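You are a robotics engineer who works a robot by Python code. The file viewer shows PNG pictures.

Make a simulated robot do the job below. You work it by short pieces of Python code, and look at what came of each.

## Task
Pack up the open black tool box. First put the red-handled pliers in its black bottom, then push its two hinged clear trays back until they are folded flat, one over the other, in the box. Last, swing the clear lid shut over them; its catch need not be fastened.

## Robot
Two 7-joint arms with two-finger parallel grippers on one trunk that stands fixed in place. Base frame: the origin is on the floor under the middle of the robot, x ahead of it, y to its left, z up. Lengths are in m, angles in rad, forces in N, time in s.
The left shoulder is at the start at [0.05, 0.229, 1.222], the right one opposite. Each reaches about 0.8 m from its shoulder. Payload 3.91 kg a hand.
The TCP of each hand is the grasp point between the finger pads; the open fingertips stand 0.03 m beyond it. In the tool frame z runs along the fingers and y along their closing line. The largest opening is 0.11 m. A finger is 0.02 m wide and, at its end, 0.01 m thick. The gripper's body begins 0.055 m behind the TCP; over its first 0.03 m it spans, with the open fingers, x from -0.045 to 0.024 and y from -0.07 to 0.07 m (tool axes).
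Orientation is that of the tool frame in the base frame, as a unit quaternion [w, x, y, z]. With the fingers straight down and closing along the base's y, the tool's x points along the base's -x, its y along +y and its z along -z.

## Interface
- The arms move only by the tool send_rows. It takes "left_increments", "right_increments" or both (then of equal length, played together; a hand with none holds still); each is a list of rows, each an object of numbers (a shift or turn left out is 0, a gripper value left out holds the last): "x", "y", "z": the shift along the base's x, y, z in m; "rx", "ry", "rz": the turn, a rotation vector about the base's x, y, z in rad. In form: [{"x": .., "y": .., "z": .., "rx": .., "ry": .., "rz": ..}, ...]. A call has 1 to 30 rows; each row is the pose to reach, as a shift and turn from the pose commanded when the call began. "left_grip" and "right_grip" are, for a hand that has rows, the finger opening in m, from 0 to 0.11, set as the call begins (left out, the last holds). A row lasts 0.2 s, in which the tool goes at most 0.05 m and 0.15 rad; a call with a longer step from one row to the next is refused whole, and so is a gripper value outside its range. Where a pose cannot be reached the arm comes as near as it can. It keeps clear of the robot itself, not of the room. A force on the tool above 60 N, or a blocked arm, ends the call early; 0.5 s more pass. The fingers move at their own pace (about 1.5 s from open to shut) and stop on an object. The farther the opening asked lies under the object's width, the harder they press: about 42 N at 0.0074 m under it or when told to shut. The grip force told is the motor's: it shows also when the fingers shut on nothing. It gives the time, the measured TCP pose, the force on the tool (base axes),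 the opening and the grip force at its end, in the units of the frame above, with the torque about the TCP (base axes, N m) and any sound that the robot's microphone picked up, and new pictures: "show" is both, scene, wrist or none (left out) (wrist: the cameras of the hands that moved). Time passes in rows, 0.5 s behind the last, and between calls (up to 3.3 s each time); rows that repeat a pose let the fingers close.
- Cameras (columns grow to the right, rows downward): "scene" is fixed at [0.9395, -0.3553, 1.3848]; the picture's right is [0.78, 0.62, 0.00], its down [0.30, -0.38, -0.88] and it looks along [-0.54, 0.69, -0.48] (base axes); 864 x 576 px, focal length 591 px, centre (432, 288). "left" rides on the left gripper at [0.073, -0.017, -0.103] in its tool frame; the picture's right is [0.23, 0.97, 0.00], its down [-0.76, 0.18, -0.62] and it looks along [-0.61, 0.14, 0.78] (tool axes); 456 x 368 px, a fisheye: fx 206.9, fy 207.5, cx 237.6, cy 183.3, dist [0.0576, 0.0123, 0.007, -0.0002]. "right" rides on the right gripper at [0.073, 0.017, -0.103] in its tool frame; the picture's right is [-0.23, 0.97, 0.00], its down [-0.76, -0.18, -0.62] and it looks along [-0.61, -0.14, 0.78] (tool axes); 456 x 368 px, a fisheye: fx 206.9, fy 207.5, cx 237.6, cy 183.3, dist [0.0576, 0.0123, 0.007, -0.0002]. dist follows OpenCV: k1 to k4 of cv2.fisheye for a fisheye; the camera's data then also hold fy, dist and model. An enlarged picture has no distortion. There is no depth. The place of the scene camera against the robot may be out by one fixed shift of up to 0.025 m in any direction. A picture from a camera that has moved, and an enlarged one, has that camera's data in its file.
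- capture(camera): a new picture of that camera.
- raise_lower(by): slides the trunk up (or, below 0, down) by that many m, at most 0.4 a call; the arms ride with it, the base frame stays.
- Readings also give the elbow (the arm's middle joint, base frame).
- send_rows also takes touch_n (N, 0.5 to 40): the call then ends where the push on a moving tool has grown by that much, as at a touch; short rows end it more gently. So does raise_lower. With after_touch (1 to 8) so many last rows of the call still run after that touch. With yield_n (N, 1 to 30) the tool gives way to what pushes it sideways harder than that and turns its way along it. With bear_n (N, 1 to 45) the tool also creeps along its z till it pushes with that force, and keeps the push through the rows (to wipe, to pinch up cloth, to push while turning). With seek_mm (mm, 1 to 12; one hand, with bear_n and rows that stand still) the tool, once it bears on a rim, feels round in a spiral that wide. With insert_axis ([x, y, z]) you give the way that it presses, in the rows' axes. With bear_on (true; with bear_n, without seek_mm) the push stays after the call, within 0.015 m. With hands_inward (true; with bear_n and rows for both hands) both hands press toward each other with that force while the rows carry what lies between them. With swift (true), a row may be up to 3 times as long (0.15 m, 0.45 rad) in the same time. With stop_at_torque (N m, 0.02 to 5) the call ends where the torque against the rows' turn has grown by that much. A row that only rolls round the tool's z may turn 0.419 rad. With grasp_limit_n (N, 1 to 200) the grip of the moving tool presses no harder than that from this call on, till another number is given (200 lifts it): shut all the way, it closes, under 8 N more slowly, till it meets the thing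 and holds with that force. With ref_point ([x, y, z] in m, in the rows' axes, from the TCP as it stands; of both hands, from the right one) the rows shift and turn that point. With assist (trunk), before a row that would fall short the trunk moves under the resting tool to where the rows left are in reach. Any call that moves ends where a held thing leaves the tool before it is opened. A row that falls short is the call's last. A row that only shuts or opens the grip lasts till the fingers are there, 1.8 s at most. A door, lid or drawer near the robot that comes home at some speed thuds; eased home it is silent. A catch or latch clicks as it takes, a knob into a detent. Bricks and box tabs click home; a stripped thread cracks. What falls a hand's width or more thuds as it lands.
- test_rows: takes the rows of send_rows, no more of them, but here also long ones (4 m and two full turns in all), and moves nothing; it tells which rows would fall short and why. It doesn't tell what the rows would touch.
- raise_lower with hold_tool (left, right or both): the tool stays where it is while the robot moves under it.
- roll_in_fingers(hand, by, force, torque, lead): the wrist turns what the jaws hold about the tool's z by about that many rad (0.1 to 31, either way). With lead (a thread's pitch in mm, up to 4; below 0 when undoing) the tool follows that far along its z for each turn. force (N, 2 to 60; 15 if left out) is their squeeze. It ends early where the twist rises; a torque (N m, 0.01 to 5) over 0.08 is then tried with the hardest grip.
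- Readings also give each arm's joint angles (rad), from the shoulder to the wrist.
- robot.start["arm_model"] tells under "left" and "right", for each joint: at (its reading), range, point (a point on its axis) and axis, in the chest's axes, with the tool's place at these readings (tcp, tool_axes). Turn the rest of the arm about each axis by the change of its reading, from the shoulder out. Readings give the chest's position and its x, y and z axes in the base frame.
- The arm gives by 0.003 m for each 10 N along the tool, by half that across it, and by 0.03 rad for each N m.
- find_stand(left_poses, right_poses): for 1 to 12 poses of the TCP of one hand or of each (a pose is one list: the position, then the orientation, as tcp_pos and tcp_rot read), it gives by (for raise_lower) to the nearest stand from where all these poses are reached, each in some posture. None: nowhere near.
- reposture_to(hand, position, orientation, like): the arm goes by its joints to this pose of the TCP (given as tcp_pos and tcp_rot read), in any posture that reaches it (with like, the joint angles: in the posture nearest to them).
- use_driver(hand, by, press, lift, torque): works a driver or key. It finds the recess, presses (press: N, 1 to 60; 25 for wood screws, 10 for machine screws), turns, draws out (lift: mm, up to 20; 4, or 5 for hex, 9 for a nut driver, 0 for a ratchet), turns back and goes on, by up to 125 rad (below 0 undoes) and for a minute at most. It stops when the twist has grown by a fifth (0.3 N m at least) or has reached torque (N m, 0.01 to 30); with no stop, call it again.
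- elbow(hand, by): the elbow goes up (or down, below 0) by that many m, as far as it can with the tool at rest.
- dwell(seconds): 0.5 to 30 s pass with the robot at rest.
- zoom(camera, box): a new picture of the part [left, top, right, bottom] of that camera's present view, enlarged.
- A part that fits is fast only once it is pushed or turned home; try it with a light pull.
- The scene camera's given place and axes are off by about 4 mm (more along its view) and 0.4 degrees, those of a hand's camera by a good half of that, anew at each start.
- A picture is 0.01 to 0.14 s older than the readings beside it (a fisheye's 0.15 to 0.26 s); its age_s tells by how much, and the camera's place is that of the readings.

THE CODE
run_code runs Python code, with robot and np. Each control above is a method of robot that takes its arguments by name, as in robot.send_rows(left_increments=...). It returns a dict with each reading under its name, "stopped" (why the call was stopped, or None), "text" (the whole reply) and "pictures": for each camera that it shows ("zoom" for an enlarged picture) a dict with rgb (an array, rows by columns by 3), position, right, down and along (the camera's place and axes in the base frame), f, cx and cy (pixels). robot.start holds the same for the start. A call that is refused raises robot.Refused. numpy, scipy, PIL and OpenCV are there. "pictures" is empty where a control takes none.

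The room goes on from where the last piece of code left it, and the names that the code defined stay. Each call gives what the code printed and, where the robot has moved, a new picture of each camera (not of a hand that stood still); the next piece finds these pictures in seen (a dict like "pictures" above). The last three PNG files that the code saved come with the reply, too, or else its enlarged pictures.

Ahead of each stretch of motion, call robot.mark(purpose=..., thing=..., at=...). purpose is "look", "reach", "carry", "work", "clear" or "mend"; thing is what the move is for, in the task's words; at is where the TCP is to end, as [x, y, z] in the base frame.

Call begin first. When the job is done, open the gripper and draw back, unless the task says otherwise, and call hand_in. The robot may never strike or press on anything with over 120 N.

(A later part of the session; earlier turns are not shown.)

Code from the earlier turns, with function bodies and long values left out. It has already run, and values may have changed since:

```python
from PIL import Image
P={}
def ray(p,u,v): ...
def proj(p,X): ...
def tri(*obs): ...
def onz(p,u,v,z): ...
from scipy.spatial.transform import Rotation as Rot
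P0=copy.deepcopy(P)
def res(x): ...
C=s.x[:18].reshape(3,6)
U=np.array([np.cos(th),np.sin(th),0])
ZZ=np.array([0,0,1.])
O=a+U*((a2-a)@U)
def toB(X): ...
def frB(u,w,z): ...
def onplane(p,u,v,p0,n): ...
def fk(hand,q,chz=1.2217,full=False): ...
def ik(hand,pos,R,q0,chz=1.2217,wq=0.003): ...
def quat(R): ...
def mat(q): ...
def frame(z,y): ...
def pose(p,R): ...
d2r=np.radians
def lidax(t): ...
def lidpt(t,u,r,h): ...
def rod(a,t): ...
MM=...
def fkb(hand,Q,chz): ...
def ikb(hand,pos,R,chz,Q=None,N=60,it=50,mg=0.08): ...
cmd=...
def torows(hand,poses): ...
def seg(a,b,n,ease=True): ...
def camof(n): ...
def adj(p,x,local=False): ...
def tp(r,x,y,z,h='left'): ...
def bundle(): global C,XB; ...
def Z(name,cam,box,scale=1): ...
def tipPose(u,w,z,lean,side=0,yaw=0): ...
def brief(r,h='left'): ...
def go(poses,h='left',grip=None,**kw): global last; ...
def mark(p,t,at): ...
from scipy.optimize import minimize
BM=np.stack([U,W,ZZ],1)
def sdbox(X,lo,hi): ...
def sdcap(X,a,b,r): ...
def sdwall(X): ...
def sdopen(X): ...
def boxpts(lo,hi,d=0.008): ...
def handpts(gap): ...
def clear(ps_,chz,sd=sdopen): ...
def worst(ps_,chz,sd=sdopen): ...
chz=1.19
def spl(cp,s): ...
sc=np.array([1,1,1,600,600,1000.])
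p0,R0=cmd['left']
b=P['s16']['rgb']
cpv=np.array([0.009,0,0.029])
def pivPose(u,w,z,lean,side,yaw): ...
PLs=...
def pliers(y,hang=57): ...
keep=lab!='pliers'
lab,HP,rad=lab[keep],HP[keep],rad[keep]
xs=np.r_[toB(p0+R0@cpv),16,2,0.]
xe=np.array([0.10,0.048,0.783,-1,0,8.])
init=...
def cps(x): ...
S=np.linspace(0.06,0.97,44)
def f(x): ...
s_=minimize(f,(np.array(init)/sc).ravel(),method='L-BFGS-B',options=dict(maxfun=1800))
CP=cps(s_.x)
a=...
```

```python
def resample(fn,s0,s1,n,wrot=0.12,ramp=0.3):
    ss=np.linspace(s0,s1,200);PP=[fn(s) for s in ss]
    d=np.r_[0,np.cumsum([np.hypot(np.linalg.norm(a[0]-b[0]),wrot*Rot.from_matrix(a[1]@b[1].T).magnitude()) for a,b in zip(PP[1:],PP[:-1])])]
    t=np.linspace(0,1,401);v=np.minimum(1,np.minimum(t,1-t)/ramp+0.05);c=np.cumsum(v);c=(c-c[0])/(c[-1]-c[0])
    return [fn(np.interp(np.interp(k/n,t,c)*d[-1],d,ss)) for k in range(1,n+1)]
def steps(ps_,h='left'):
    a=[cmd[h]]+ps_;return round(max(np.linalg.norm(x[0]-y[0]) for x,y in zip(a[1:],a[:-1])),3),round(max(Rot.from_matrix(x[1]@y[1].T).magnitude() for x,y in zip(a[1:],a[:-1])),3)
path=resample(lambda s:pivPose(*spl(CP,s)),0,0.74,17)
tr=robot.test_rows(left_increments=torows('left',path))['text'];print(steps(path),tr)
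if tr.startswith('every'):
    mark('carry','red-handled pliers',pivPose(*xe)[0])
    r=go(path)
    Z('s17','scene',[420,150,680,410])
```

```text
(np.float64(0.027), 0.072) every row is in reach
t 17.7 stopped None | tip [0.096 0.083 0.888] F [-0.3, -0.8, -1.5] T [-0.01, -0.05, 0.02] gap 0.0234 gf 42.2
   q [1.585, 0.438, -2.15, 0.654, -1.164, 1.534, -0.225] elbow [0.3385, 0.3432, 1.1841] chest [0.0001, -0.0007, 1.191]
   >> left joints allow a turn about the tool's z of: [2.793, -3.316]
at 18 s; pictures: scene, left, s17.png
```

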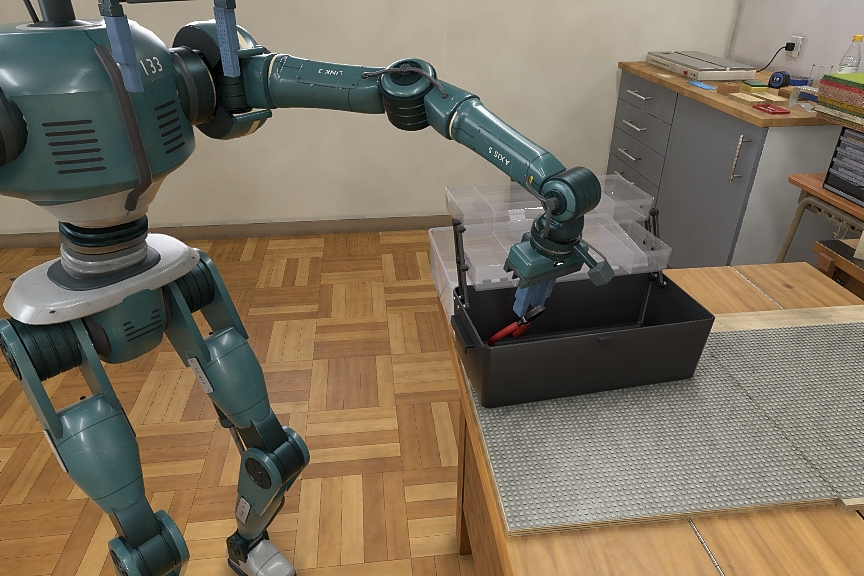

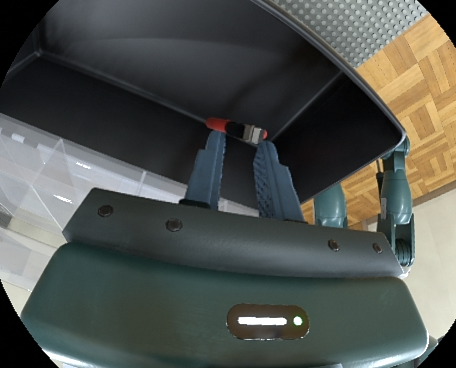

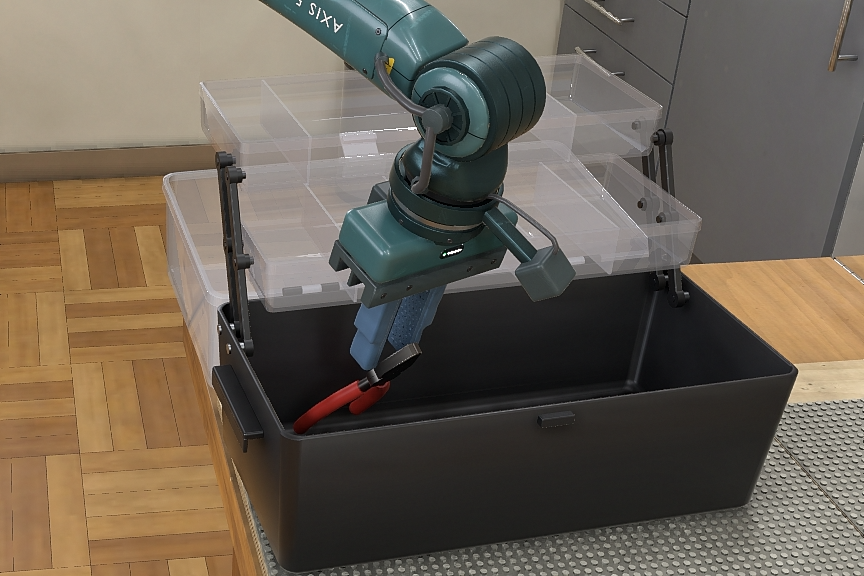

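```python
P0['M1']=seen['left'];P['M1']=adj(seen['left'],C[1],True)
im=(255*(seen['left']['rgb']/255.)**0.55).astype(np.uint8);Image.fromarray(im).resize((1368,1104),Image.LANCZOS).save('M1.png')
Z('n4','left',[190,95,290,175],2);Z('s18','scene',[475,285,565,355])
```

```text
at 18 s; pictures: M1.png, n4.png, s18.png
```

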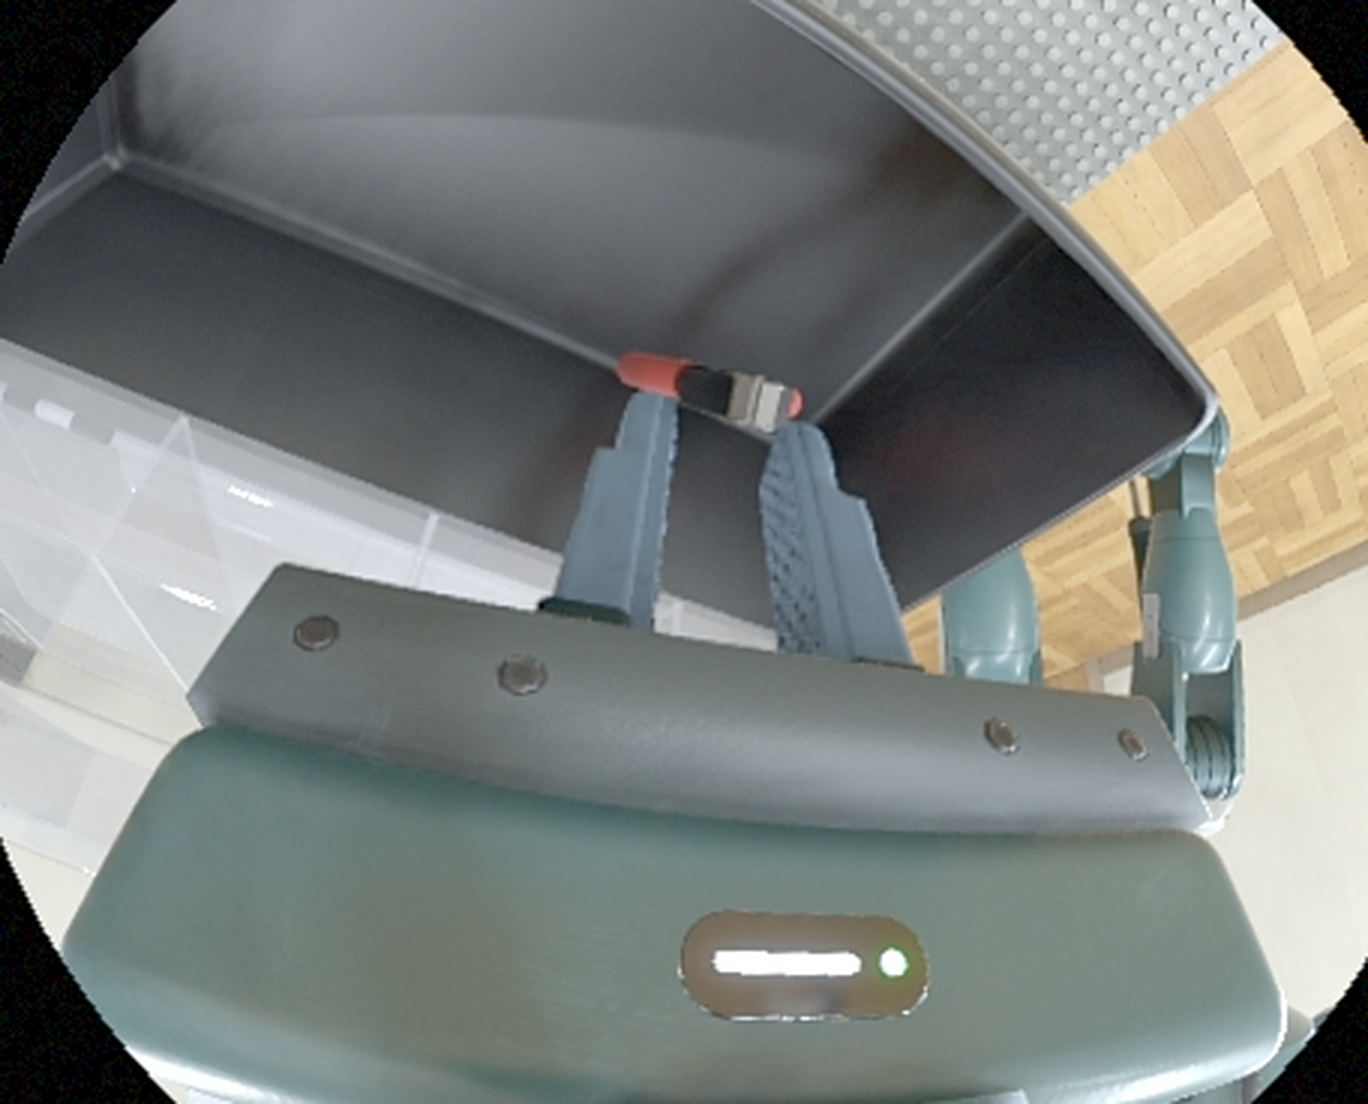

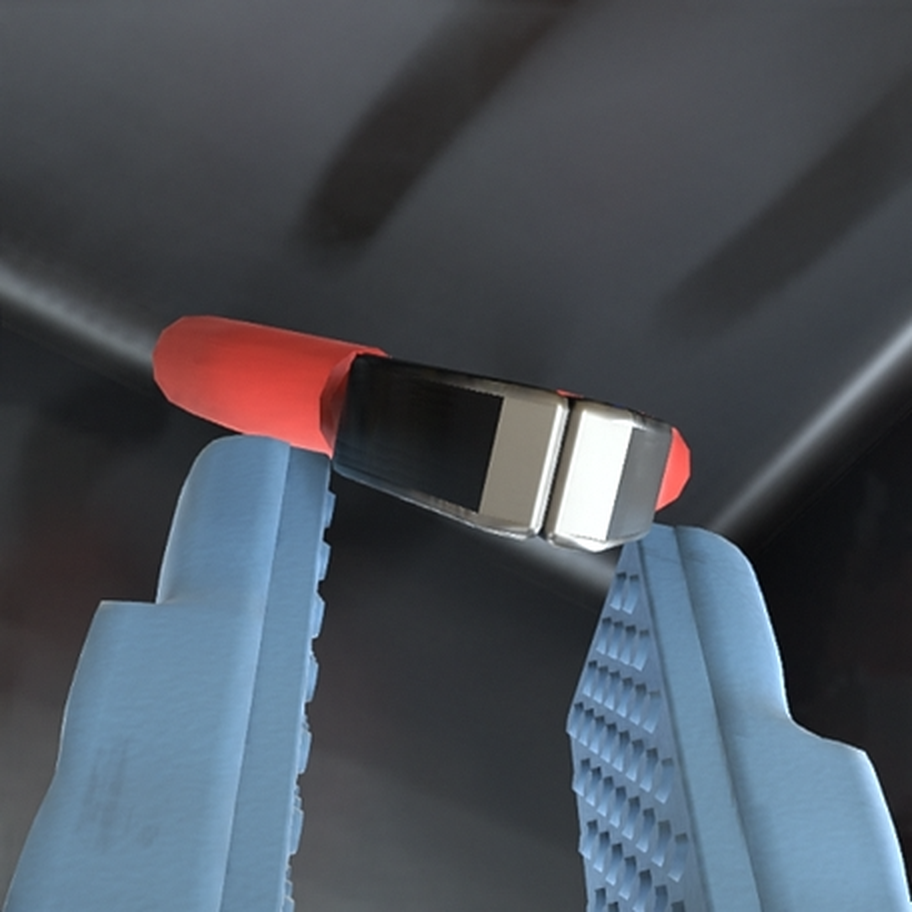

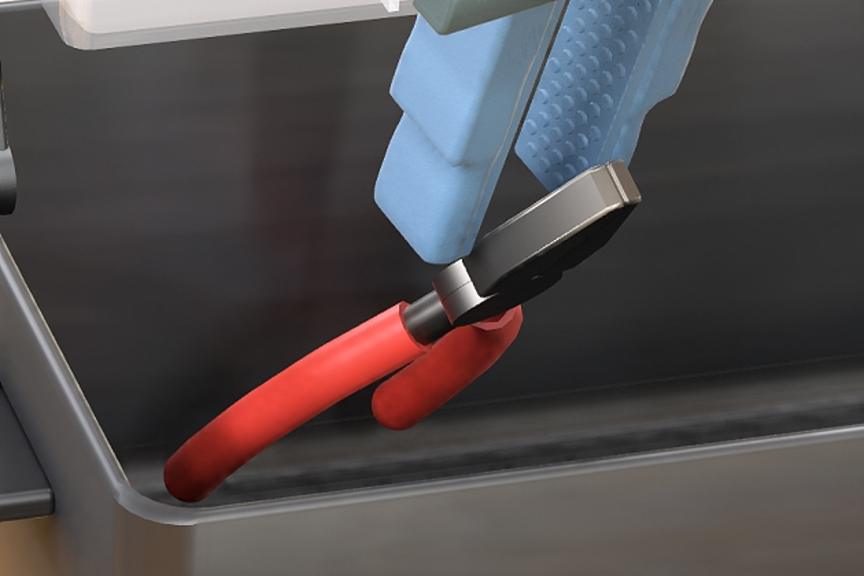

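```python
def m1(u,v): return ('M1',u/3-0.33,v/3-0.33)
for k,o in dict(floorBR=[('s1',572,376),m1(115,160)],div2=[('s3',616,323),m1(436,514)],div3=[('s3',724,311),m1(185,416)],div1=[('s3',505,335),m1(668,602)],rimFL=[('s3',420,512),m1(1218,402)],
  tipTop=[('s18',615,163),('n4',269,268)],tipBot=[('s18',633,203),('n4',286,199)]).items():
    X,e=tri(*o);print(k,toB(X),e)
print('rim',[toB(onz(*m1(u,v),0.884)) for u,v in ((790,10),(1000,175),(1140,320))])
p0,R0=cmd['left']
for (u,v),yy in (((190,475),0.0265),((398,403),-0.0265)): print('handle',toB(onplane('s18',u,v,p0+R0[:,1]*yy,R0[:,1])))
print(toB(p0+R0@cpv))
```

```text
floorBR [0.372  0.176  0.7568] [0.0, 0.0]
div2 [0.1517 0.1143 0.9115] [0.0, 0.0]
div3 [0.1994 0.0849 0.9293] [0.0006, 0.0006]
div1 [0.0888 0.1211 0.9083] [0.0005, 0.0005]
rimFL [0.0034 0.0009 0.8833] [0.0005, 0.0005]
tipTop [0.1064 0.053  0.9117] [0.0007, 0.0007]
tipBot [0.108  0.0472 0.9063] [0.0007, 0.0007]
rim [array([ 1.336e-01, -7.000e-04,  8.840e-01]), array([8.95e-02, 4.00e-04, 8.84e-01]), array([0.0427, 0.0016, 0.884 ])]
handle [0.0547 0.1249 0.801 ]
handle [0.1053 0.1406 0.8011]
[0.0986 0.0737 0.884 ]
at 18 s; pictures: none, as the robot has not moved
```

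```python
CP[-1]=[0.10,0.0515,0.778,-2.5,0,7.]
path=resample(lambda s:pivPose(*spl(CP,s)),0.74,1,12,ramp=0.2)
for k in path[2::3]: print(worst(k,chz))
tr=robot.test_rows(left_increments=torows('left',path))['text'];print(steps(path),tr)
if tr.startswith('every'):
    mark('carry','red-handled pliers',path[-1][0])
    r=go(path,touch_n=6)
    Z('s19','scene',[420,150,680,410])
```

```text
({'motor': 15, 'rail': 21, 'f2': 29, 'green': 32, 'f1': 39}, np.float64(0.595))
({'motor': 17, 'rail': 29, 'green': 33, 'f1': 36, 'f2': 44}, np.float64(0.593))
({'motor': 16, 'rail': 17, 'green': 23, 'flange': 31, 'arm': 34}, np.float64(0.588))
({'motor': 13, 'arm': 19, 'rail': 21, 'green': 22, 'cam': 23}, np.float64(0.586))
(np.float64(0.011), 0.038) every row is in reach
t 22.7 stopped None | tip [0.0996 0.0612 0.7766] F [-0.5, 0.6, -0.2] T [0.01, 0.0, -0.02] gap 0.023 gf 41.9
   q [1.401, 0.485, -2.086, 0.71, -1.216, 1.119, -0.379] elbow [0.3278, 0.3577, 1.1364] chest [0.0001, -0.0009, 1.191]
   >> left joints allow a turn about the tool's z of: [2.618, -3.491]
at 23 s; pictures: scene, left, s19.png
```

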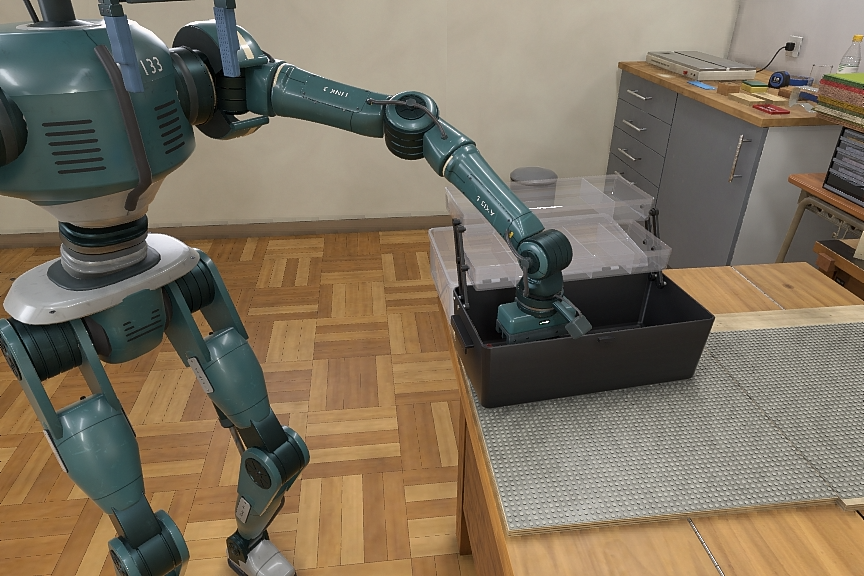

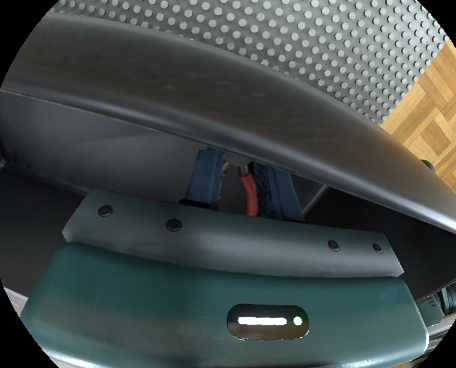

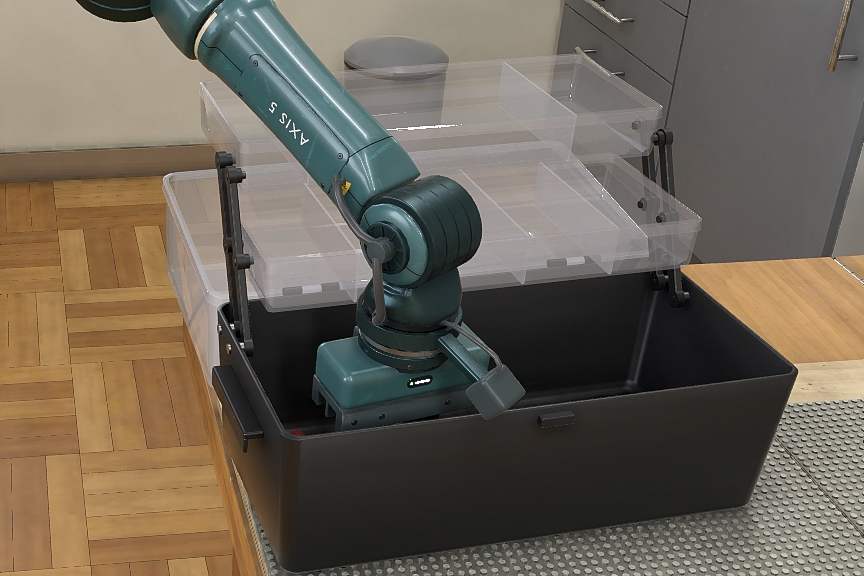

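```python
HW,HZ=0.187,0.884
def cage(t,u=0.03,r=0.155,h=0.0475,psi=0,beta=0,gam=0,sg=1):
    # (u,r,h): point midway between the fingertips, in the lid's frame
    er,eh=lidax(t);z=U*np.cos(d2r(psi))-er*np.sin(d2r(psi))
    z2=z*np.cos(d2r(beta))-eh*np.sin(d2r(beta));R=frame(z2,sg*eh);R=rod(z2,d2r(-gam))@R
    return (lidpt(t,u,r,h)-0.03*R[:,2],R)
TS=[171,150,130,110,90,70,50,25,3]
rgL=MM['left']['rg']
def bestpath(poses,chz,N=120):
    L=[]
    for p,R in poses:
        Q,e,ps=ikb('left',p,R,chz,N=N,it=45,mg=0.03);ok=(e<1e-3)&(Q[:,1]<1.57)&(ps[:,3,1]>0.2-np.clip(ps[:,3,0]-0.15,0,1))
        if not ok.any(): return None,-1,None
        L.append((Q[ok],ps[ok,3]))
    mg=lambda Q:np.minimum(Q-rgL[:,0],rgL[:,1]-Q).min(1)
    cost=0.05/mg(L[0][0]);bk=[]
    for a,b in zip(L[:-1],L[1:]):
        M=cost[:,None]+((a[0][:,None]-b[0][None])**2).sum(-1);bk.append(M.argmin(0));cost=M.min(0)+0.05/mg(b[0])
    i=cost.argmin();idx=[i]
    for b in bk[::-1]: idx.append(b[idx[-1]])
    idx=idx[::-1];return np.array([l[0][i] for l,i in zip(L,idx)]),cost.min(),np.array([l[1][i] for l,i in zip(L,idx)])
np.set_printoptions(suppress=True,linewidth=160)
for chz_ in (1.19,1.27):
    for nm,psis in dict(side=[0]*9,s20=[20]*9,s45=[45,45,45,45,45,40,30,20,15],rad=[80,80,80,75,65,50,35,20,15]).items():
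        for sg in (1,-1):
            Q,c,E=bestpath([cage(t,psi=ps_,sg=sg) for t,ps_ in zip(TS,psis)],chz_)
            print(chz_,nm,sg,round(c,2))
            if Q is not None and c<7: print(np.c_[Q,E].round(2)[::2])
```

```text
1.19 side 1 5.71
[[-0.52  0.81 -0.4   2.02  1.99  1.54  0.23 -0.04  0.45  0.99]
 [-0.48  0.97 -0.31  2.37  2.17  1.69 -0.76 -0.02  0.48  1.02]
 [-0.03  0.69 -0.42  2.38  2.18  1.7  -1.94  0.06  0.42  0.95]
 [ 0.37  0.49 -0.69  2.05  2.15  1.76 -2.66  0.17  0.36  0.93]
 [ 0.82  0.44 -1.35  1.53  2.54  1.94 -2.93  0.26  0.34  1.  ]]
1.19 side -1 5.86
[[-0.5   0.84 -0.44  2.02 -1.13 -1.57  0.24 -0.03  0.46  0.99]
 [-0.33  1.14 -0.53  2.37 -0.88 -1.84 -0.65  0.02  0.51  1.05]
 [ 0.09  0.84 -0.57  2.38 -0.88 -1.83 -1.84  0.09  0.45  0.98]
 [ 0.44  0.56 -0.79  2.05 -0.92 -1.84 -2.61  0.18  0.38  0.95]
 [ 0.82  0.45 -1.35  1.53 -0.6  -1.94 -2.93  0.27  0.35  1.  ]]
1.19 s20 1 -1
1.19 s20 -1 -1
1.19 s45 1 -1
1.19 s45 -1 -1
1.19 rad 1 12.2
1.19 rad -1 12.22
1.27 side 1 3.78
[[-0.4   0.69 -0.51  1.7   1.9   1.48  0.41 -0.03  0.42  1.04]
 [-0.41  0.88 -0.49  2.11  2.07  1.64 -0.58 -0.01  0.46  1.08]
 [-0.1   0.7  -0.53  2.18  2.09  1.65 -1.67  0.04  0.42  1.03]
 [ 0.26  0.47 -0.73  1.88  2.08  1.68 -2.44  0.14  0.36  1.  ]
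 [ 0.57  0.3  -1.11  1.27  2.27  1.73 -2.86  0.22  0.3   1.02]]
1.27 side -1 3.91
[[-0.41  0.68 -0.5   1.7  -1.25 -1.47  0.4  -0.03  0.42  1.04]
 [-0.43  0.85 -0.45  2.11 -1.09 -1.61 -0.6  -0.02  0.46  1.07]
 [-0.02  0.79 -0.64  2.18 -0.99 -1.74 -1.62  0.06  0.44  1.04]
 [ 0.41  0.59 -0.94  1.88 -0.91 -1.84 -2.33  0.17  0.39  1.03]
 [ 0.64  0.33 -1.22  1.27 -0.78 -1.78 -2.82  0.23  0.31  1.03]]
1.27 s20 1 6.38
[[-0.49  0.97 -0.63  1.75  1.85  1.33  0.65 -0.02  0.48  1.1 ]
 [-0.64  1.26 -0.36  2.31  2.42  1.48 -0.39  0.01  0.52  1.18]
 [-0.04  0.68 -0.37  2.34  2.53  1.76 -1.89  0.06  0.42  1.02]
 [ 0.32  0.21 -0.5   1.83  2.12  1.8  -2.68  0.16  0.28  0.99]
 [ 0.65  0.01 -0.85  0.84  2.14  1.84 -2.84  0.25  0.22  1.03]]
1.27 s20 -1 6.6
[[-0.57  0.89 -0.5   1.75 -1.35 -1.25  0.63 -0.04  0.46  1.09]
 [-0.73  1.14 -0.21  2.31 -0.76 -1.4  -0.49 -0.02  0.51  1.16]
 [-0.1   0.55 -0.27  2.34 -0.68 -1.67 -2.    0.04  0.39  1.  ]
 [ 0.28  0.13 -0.43  1.83 -1.09 -1.73 -2.72  0.15  0.26  0.98]
 [ 0.67  0.02 -0.9   0.84 -0.94 -1.85 -2.83  0.25  0.22  1.03]]
1.27 s45 1 7.92
1.27 s45 -1 8.66
1.27 rad 1 9.89
1.27 rad -1 10.97
at 23 s; pictures: none, as the robot has not moved
```

```python
p0,R0=cmd['left'];t0_=toB(p0+0.03*R0[:,2])
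CP2=np.array([[*t0_,-2.5,0,7],[0.0996,0.061,0.82,-6,0,7],[0.10,0.06,0.90,-8,0,8],[0.11,0.06,1.02,-2,0,25],[0.13,0.15,1.08,6,0,60],[0.155,0.29,1.07,12,0,86],[0.16,0.319,1.035,12,0,90]])
parts=handpts(0.04);parts['wrist']=np.array([[0,0,-0.19]])
lab=np.concatenate([[k]*len(v) for k,v in parts.items()]);HP=np.concatenate(list(parts.values()));rad=np.where(lab=='wrist',0.05,0)
path=[cmd['left']]+resample(lambda s:tipPose(*spl(CP2,s)),0,1,24,wrot=0.2,ramp=0.25)
ws=[min(worst(k,chz)[0].values()) for k in path];print(ws)
tr=robot.test_rows(left_increments=torows('left',path))['text'];print(steps(path),tr)
if tr.startswith('every') and min(ws)>=10 and steps(path)[1]<0.15:
    mark('clear','red-handled pliers',path[-1][0])
    r=go(path,grip=0.04)
    Z('n5','left',[90,10,400,240],2)
```

```text
[13, 12, 12, 13, 14, 15, 29, 36, 33, 36, 51, 68, 68, 57, 51, 53, 56, 57, 56, 52, 46, 38, 30, 24, 21]
(np.float64(0.032), 0.12) every row is in reach
t 28.3 stopped None | tip [0.1591 0.3184 1.036 ] F [-0.7, -0.2, -0.1] T [-0.02, 0.0, 0.03] gap 0.0399 gf 0.1
   q [2.257, 1.463, -2.129, 1.627, -1.677, 1.585, 1.023] elbow [0.0956, 0.5345, 1.213] chest [0.0, -0.0009, 1.1907]
   >> left joints allow a turn about the tool's z of: [4.014, -1.92]
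at 28 s; pictures: scene, left, n5.png
```

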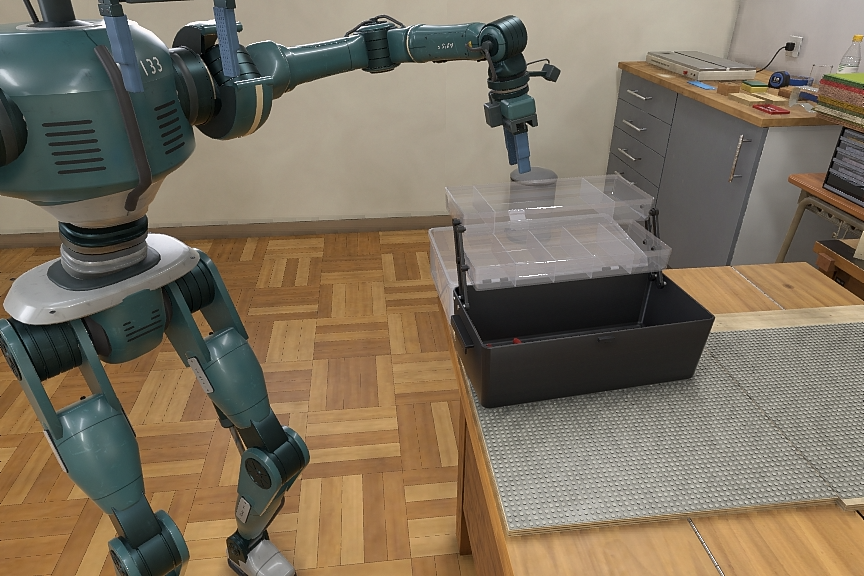

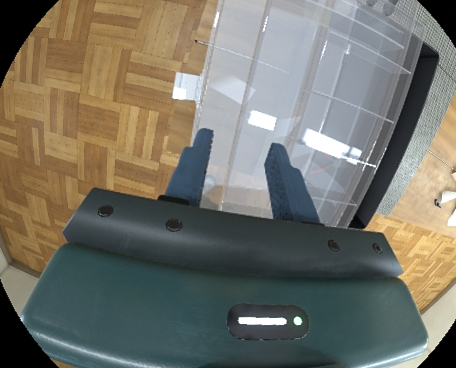

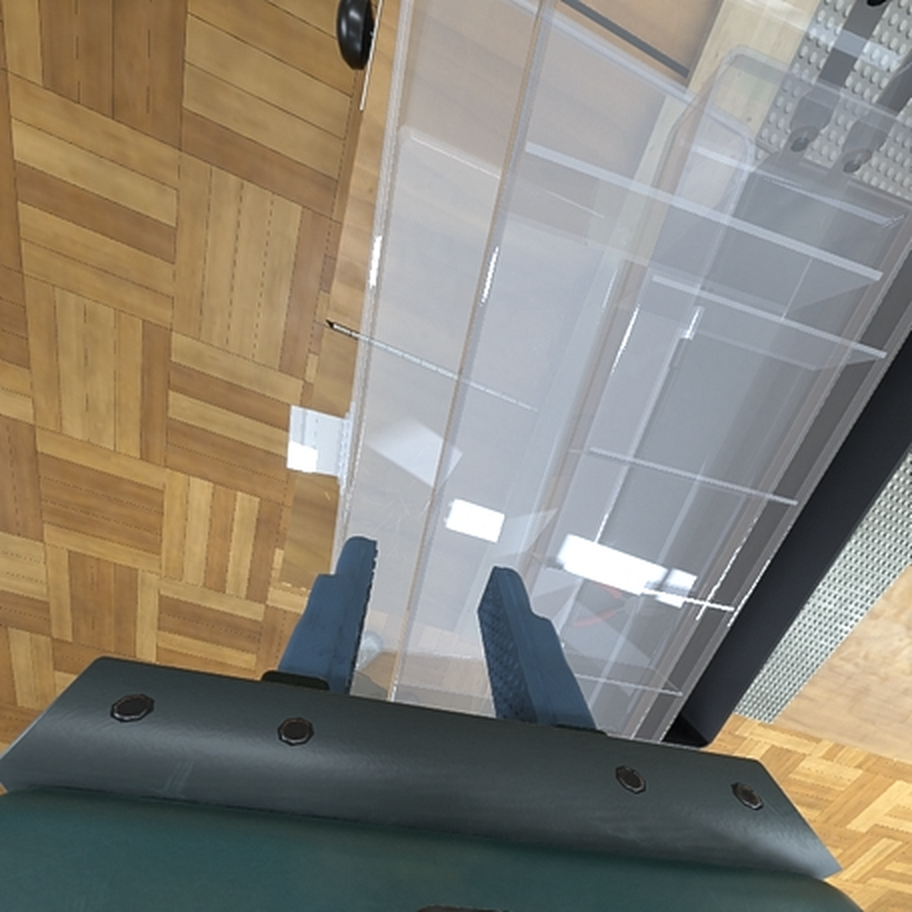

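```python
for u,v in ((545,10),(491,272),(430,530),(394,695)): print('wall',toB(onz('n5',u/2,v/2,1.011)))
for u,v in ((405,20),(375,260),(345,520)): print('lid rim',toB(onz('n5',u/2,v/2,0.912)))
for k,o in dict(divB=[('s5',168,61),('n5',262,74)],divF=[('s5',279,141),('n5',441,138)],catchL=[('s3',486,116),('l3',377,253),('n5',143.5,234)],catchR=[('s3',532,114),('l3',388,282),('n5',145.5,202.5)],hingeR=[('s5',279,365),('n5',346,161)]).items():
    X,e=tri(*o);print(k,toB(X),e)
LK=0.1255;A0=np.degrees(np.arctan2(0.1125,-0.0558));print(A0)
def trayPose(a,w0=0.3195,z0=0.992,dw=0):
    return tipPose(0.16,w0+dw-LK*(np.cos(d2r(a))-np.cos(d2r(A0))),z0+LK*(np.sin(d2r(a))-np.sin(d2r(A0))),12,0,90)
path=seg(cmd['left'],trayPose(A0),5)+resample(trayPose,A0,34,16)
print(robot.test_rows(left_increments=torows('left',path))['text'])
Z('n6','left',[265,130,345,200],2)
```

```text
wall [0.3055 0.3188 1.011 ]
wall [0.2524 0.3179 1.011 ]
wall [0.1709 0.3198 1.011 ]
wall [0.0909 0.3201 1.011 ]
lid rim [0.3529 0.3646 0.912 ]
lid rim [0.276  0.3649 0.912 ]
lid rim [0.1495 0.3639 0.912 ]
divB [0.2823 0.3159 1.0088] [0.0005, 0.0005]
divF [0.2818 0.19   1.0094] [0.0008, 0.0008]
catchL [0.1737 0.3992 0.9212] [0.0009, 0.0009, 0.0008]
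catchR [0.2067 0.3983 0.9209] [0.0018, 0.0006, 0.0018]
hingeR [0.2984 0.1821 0.8867] [0.0009, 0.0009]
116.38141148695823
every row is in reach
at 28 s; pictures: scene, n6.png
```

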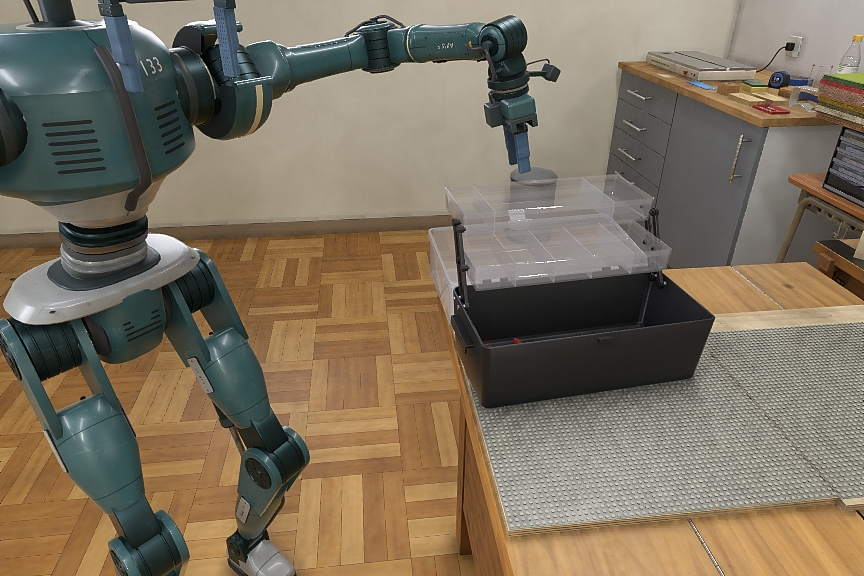

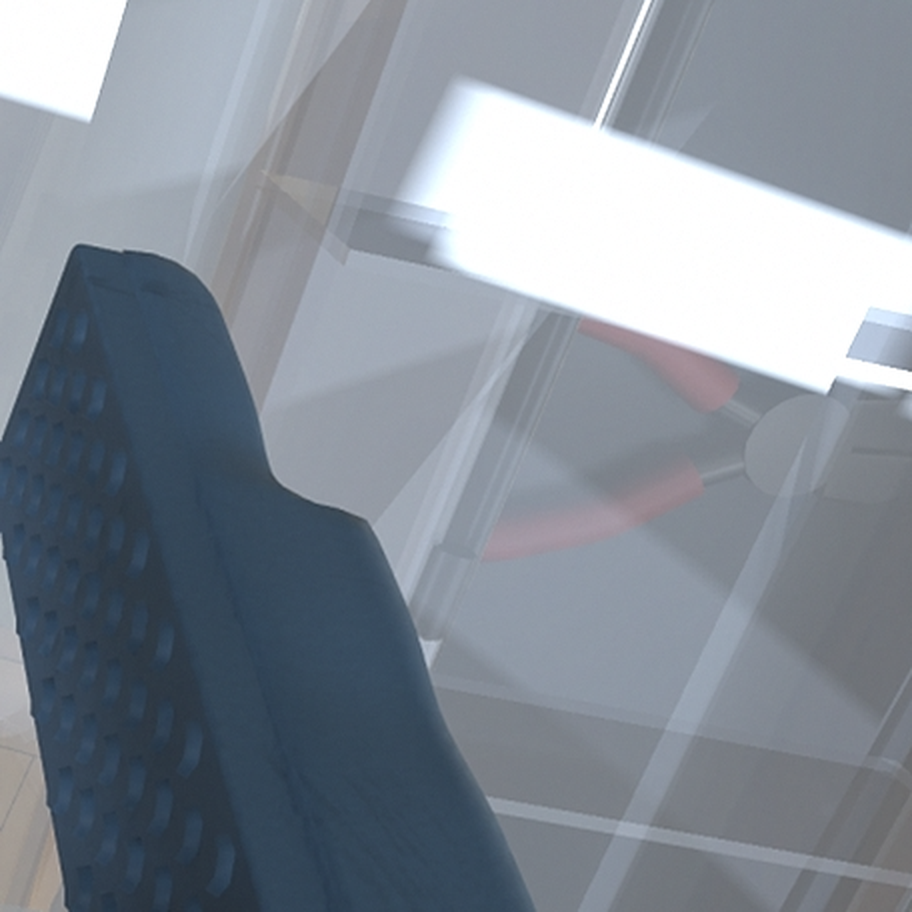

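```python
def trayPose(a,dw=0,w0=0.319,z0=0.992):
    return tipPose(0.16,w0+dw-LK*(np.cos(d2r(a))-np.cos(d2r(A0))),z0+LK*(np.sin(d2r(a))-np.sin(d2r(A0))),12,0,90)
mark('reach','hinged clear trays',trayPose(A0)[0])
r=go(seg(cmd['left'],trayPose(A0,-0.001),4),grip=0.012)
if not r['stopped'] and np.linalg.norm(r['left_contact_force'])<3:
    path=resample(lambda a:trayPose(a,-0.001-0.003*min(1,(A0-a)/3)),A0,75,10,ramp=0.15)
    mark('work','hinged clear trays',trayPose(38)[0])
    r=go(path,touch_n=7)
Z('s20','scene',[410,150,740,420])
```

```text
t 29.6 stopped None | tip [0.1579 0.3184 0.9941] F [-0.6, 0.3, -0.2] T [0.01, 0.0, -0.01] gap 0.0119 gf 0.0
   q [2.168, 1.478, -2.159, 1.648, -1.702, 1.471, 1.054] elbow [0.0969, 0.5361, 1.2089] chest [0.0, -0.0009, 1.1907]
   >> left joints allow a turn about the tool's z of: [4.014, -1.92]
t 33.8 stopped None | tip [0.1601 0.2277 1.0017] F [0.3, -0.6, -0.5] T [-0.05, -0.04, 0.0] gap 0.012 gf 0.9
   q [2.046, 1.194, -2.121, 1.506, -1.59, 1.398, 1.176] elbow [0.1694, 0.5114, 1.2422] chest [0.0001, -0.001, 1.1907]
   >> left joints allow a turn about the tool's z of: [4.189, -1.745]
at 34 s; pictures: scene, left, s20.png
```

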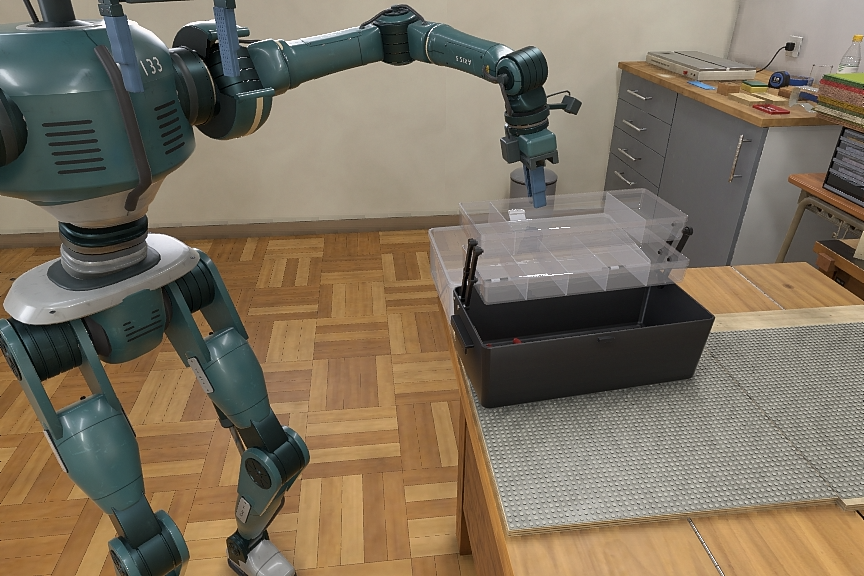

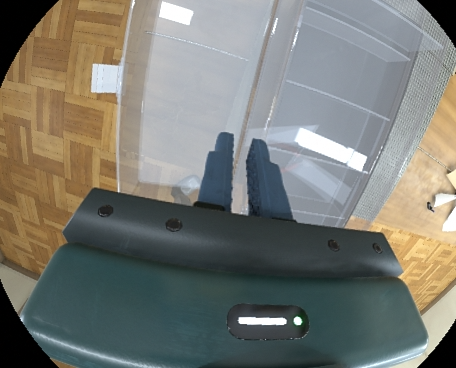

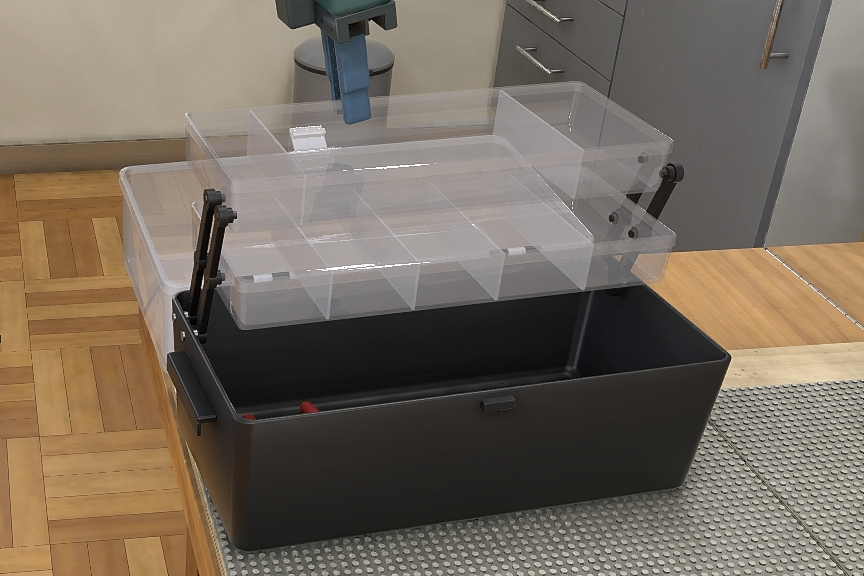

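```python
path=resample(lambda a:trayPose(a,-0.004+0.005*min(1,(75-a)/15)),75,36,10,ramp=0.2)
mark('work','hinged clear trays',path[-1][0])
r=go(path,touch_n=4)
Z('s21','scene',[410,150,740,420]);Z('s22','scene',[430,220,550,340]);Z('n7','left',[190,90,300,215],2)
```

```text
t 37.9 stopped stopped in row 10 (left hand): the force on the tool changed by as much as was asked; the commanded pose now lies on the row's line, as far along as the tool got | tip [0.1608 0.1658 0.9555] F [-0.3, 0.6, 0.1] T [0.01, 0.03, -0.01] gap 0.012 gf 0.4
   q [1.873, 1.0, -2.103, 1.361, -1.555, 1.267, 1.237] elbow [0.2265, 0.4809, 1.2363] chest [-0.0001, -0.0009, 1.1907]
   >> left joints allow a turn about the tool's z of: [4.189, -1.745]
   >> stopped in row 10 (left hand): the force on the tool changed by as much as was asked; the commanded pose now lies on the row's line, as far along as the tool got
at 38 s; pictures: scene, left, s21.png, s22.png, n7.png
```

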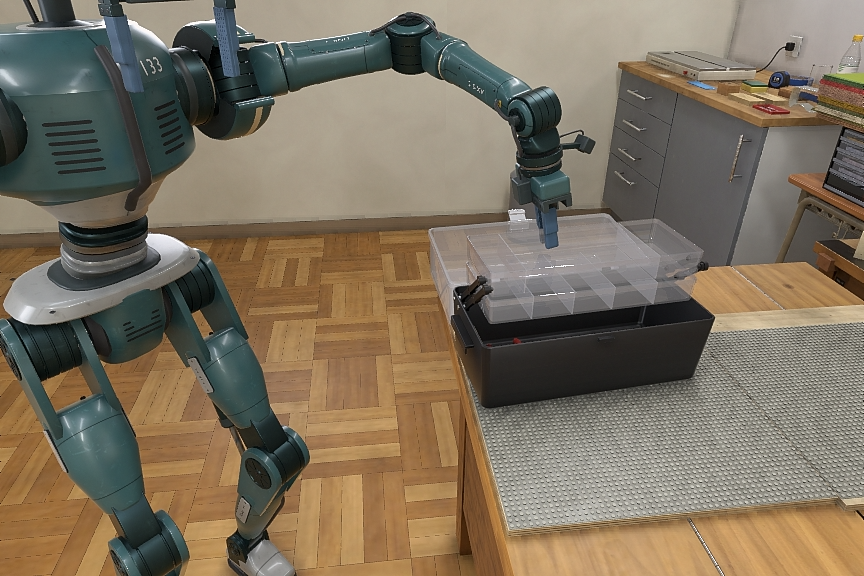

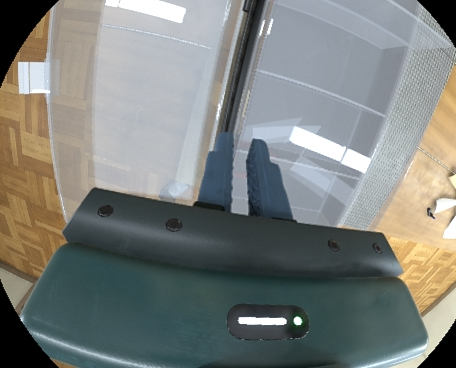

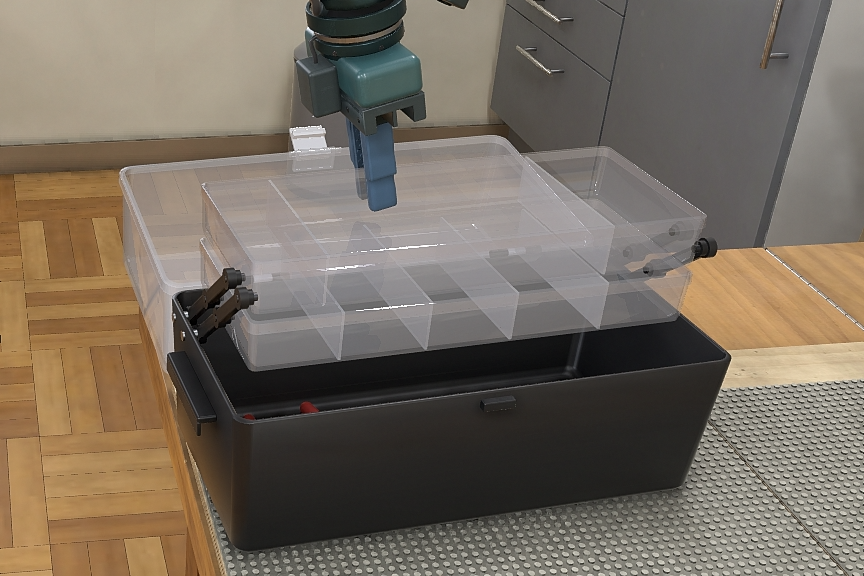

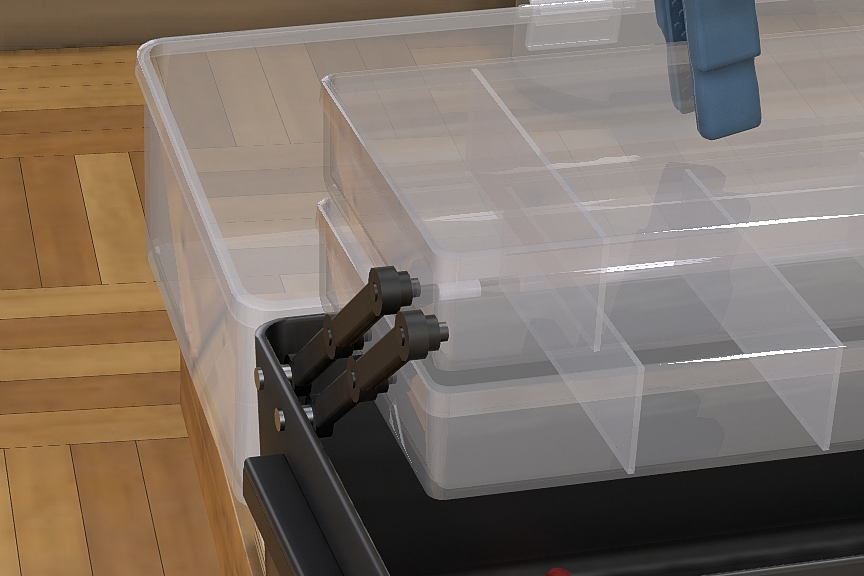

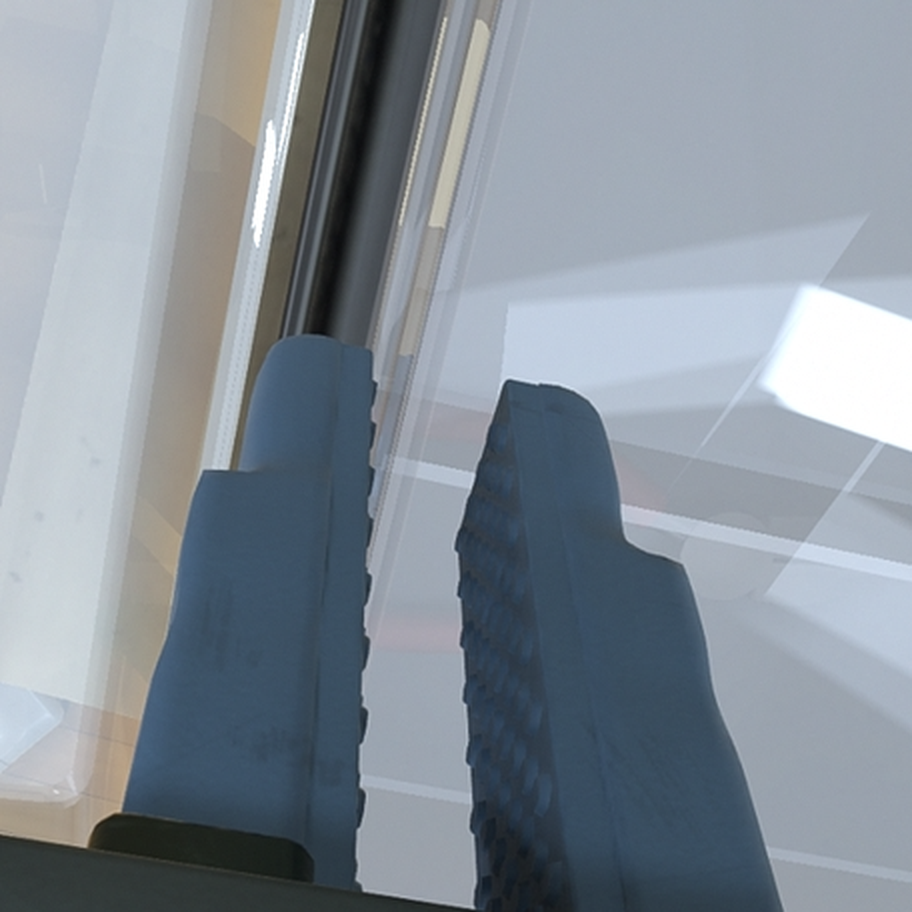

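```python
def onu(n,x,y,u): return toB(onplane(n,x,y,frB(u,0,0),U))
for k,(x,y,u) in dict(TF=(402,337,0.0105),TB=(375,291,0.0105),MF=(354,381,0.0105),MB=(329,338,0.0105),sF=(280,420,-0.0005),sB=(259,378,-0.0005),t2BL=(324,78,0.021),t1BL=(320,201,0.021),t2FL=(440,255,0.021),t1FL=(432,391,0.021),t1FLb=(432,497,0.023),t2FLb=(440,370,0.023),lidRimFar=(140,50,0.002),lidRimNear=(236,298,0.002),lidTopFar=(148,258,0.006),lidTopNear=(235,497,0.006)).items(): print(k,onu('s22',x,y,u))
print('right side',onu('s21',705,214,0.352),onu('s21',690,272,0.352))
p0,R0=cmd['left'];up=(p0+ZZ*0.06,R0)
for sg in (-1,):
    pre=cage(171,u=-0.03,sg=sg);print(pre[0],np.degrees(Rot.from_matrix(pre[1]@R0.T).as_rotvec()))
    path=[up]+seg(up,pre,10,False)+[cage(t,sg=sg) for t in (171,150,130,110,90,70,50,25,3)]
    print(robot.test_rows(left_increments=torows('left',path))['text'])
```

```text
TF [0.0105 0.0455 0.9521]
TB [0.0105 0.0734 0.9528]
MF [0.0105 0.0903 0.9112]
MB [0.0105 0.1191 0.9109]
sF [-0.0005  0.1357  0.8712]
sB [-0.0005  0.1636  0.8716]
t2BL [0.021  0.1705 0.9801]
t1BL [0.021  0.1698 0.9348]
t2FL [0.021  0.0459 0.9783]
t1FL [0.021  0.0456 0.932 ]
t1FLb [0.023  0.0453 0.8939]
t2FLb [0.023  0.0453 0.9393]
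lidRimFar [0.002 0.363 0.909]
lidRimNear [0.002  0.2061 0.8801]
lidTopFar [0.006  0.3646 0.8136]
lidTopNear [0.006  0.2163 0.7886]
right side [0.352  0.0388 0.9832] [0.352  0.039  0.9365]
[0.26178072 0.39366117 0.86133215] [  7.22801597 -92.58150929  54.38053565]
left hand would fall short: row 6, 7, 8, 9, 10, 11, 12, 13, 14, 15, 16, 17, 18, 19 (row 6: joint 5 at its end (1 is at the shoulder); short by 0.005 m and 0.035 rad; another posture of the arm reaches the last pose; with assist the robot looks for a place from which the rows are in reach)
at 38 s; pictures: scene
```

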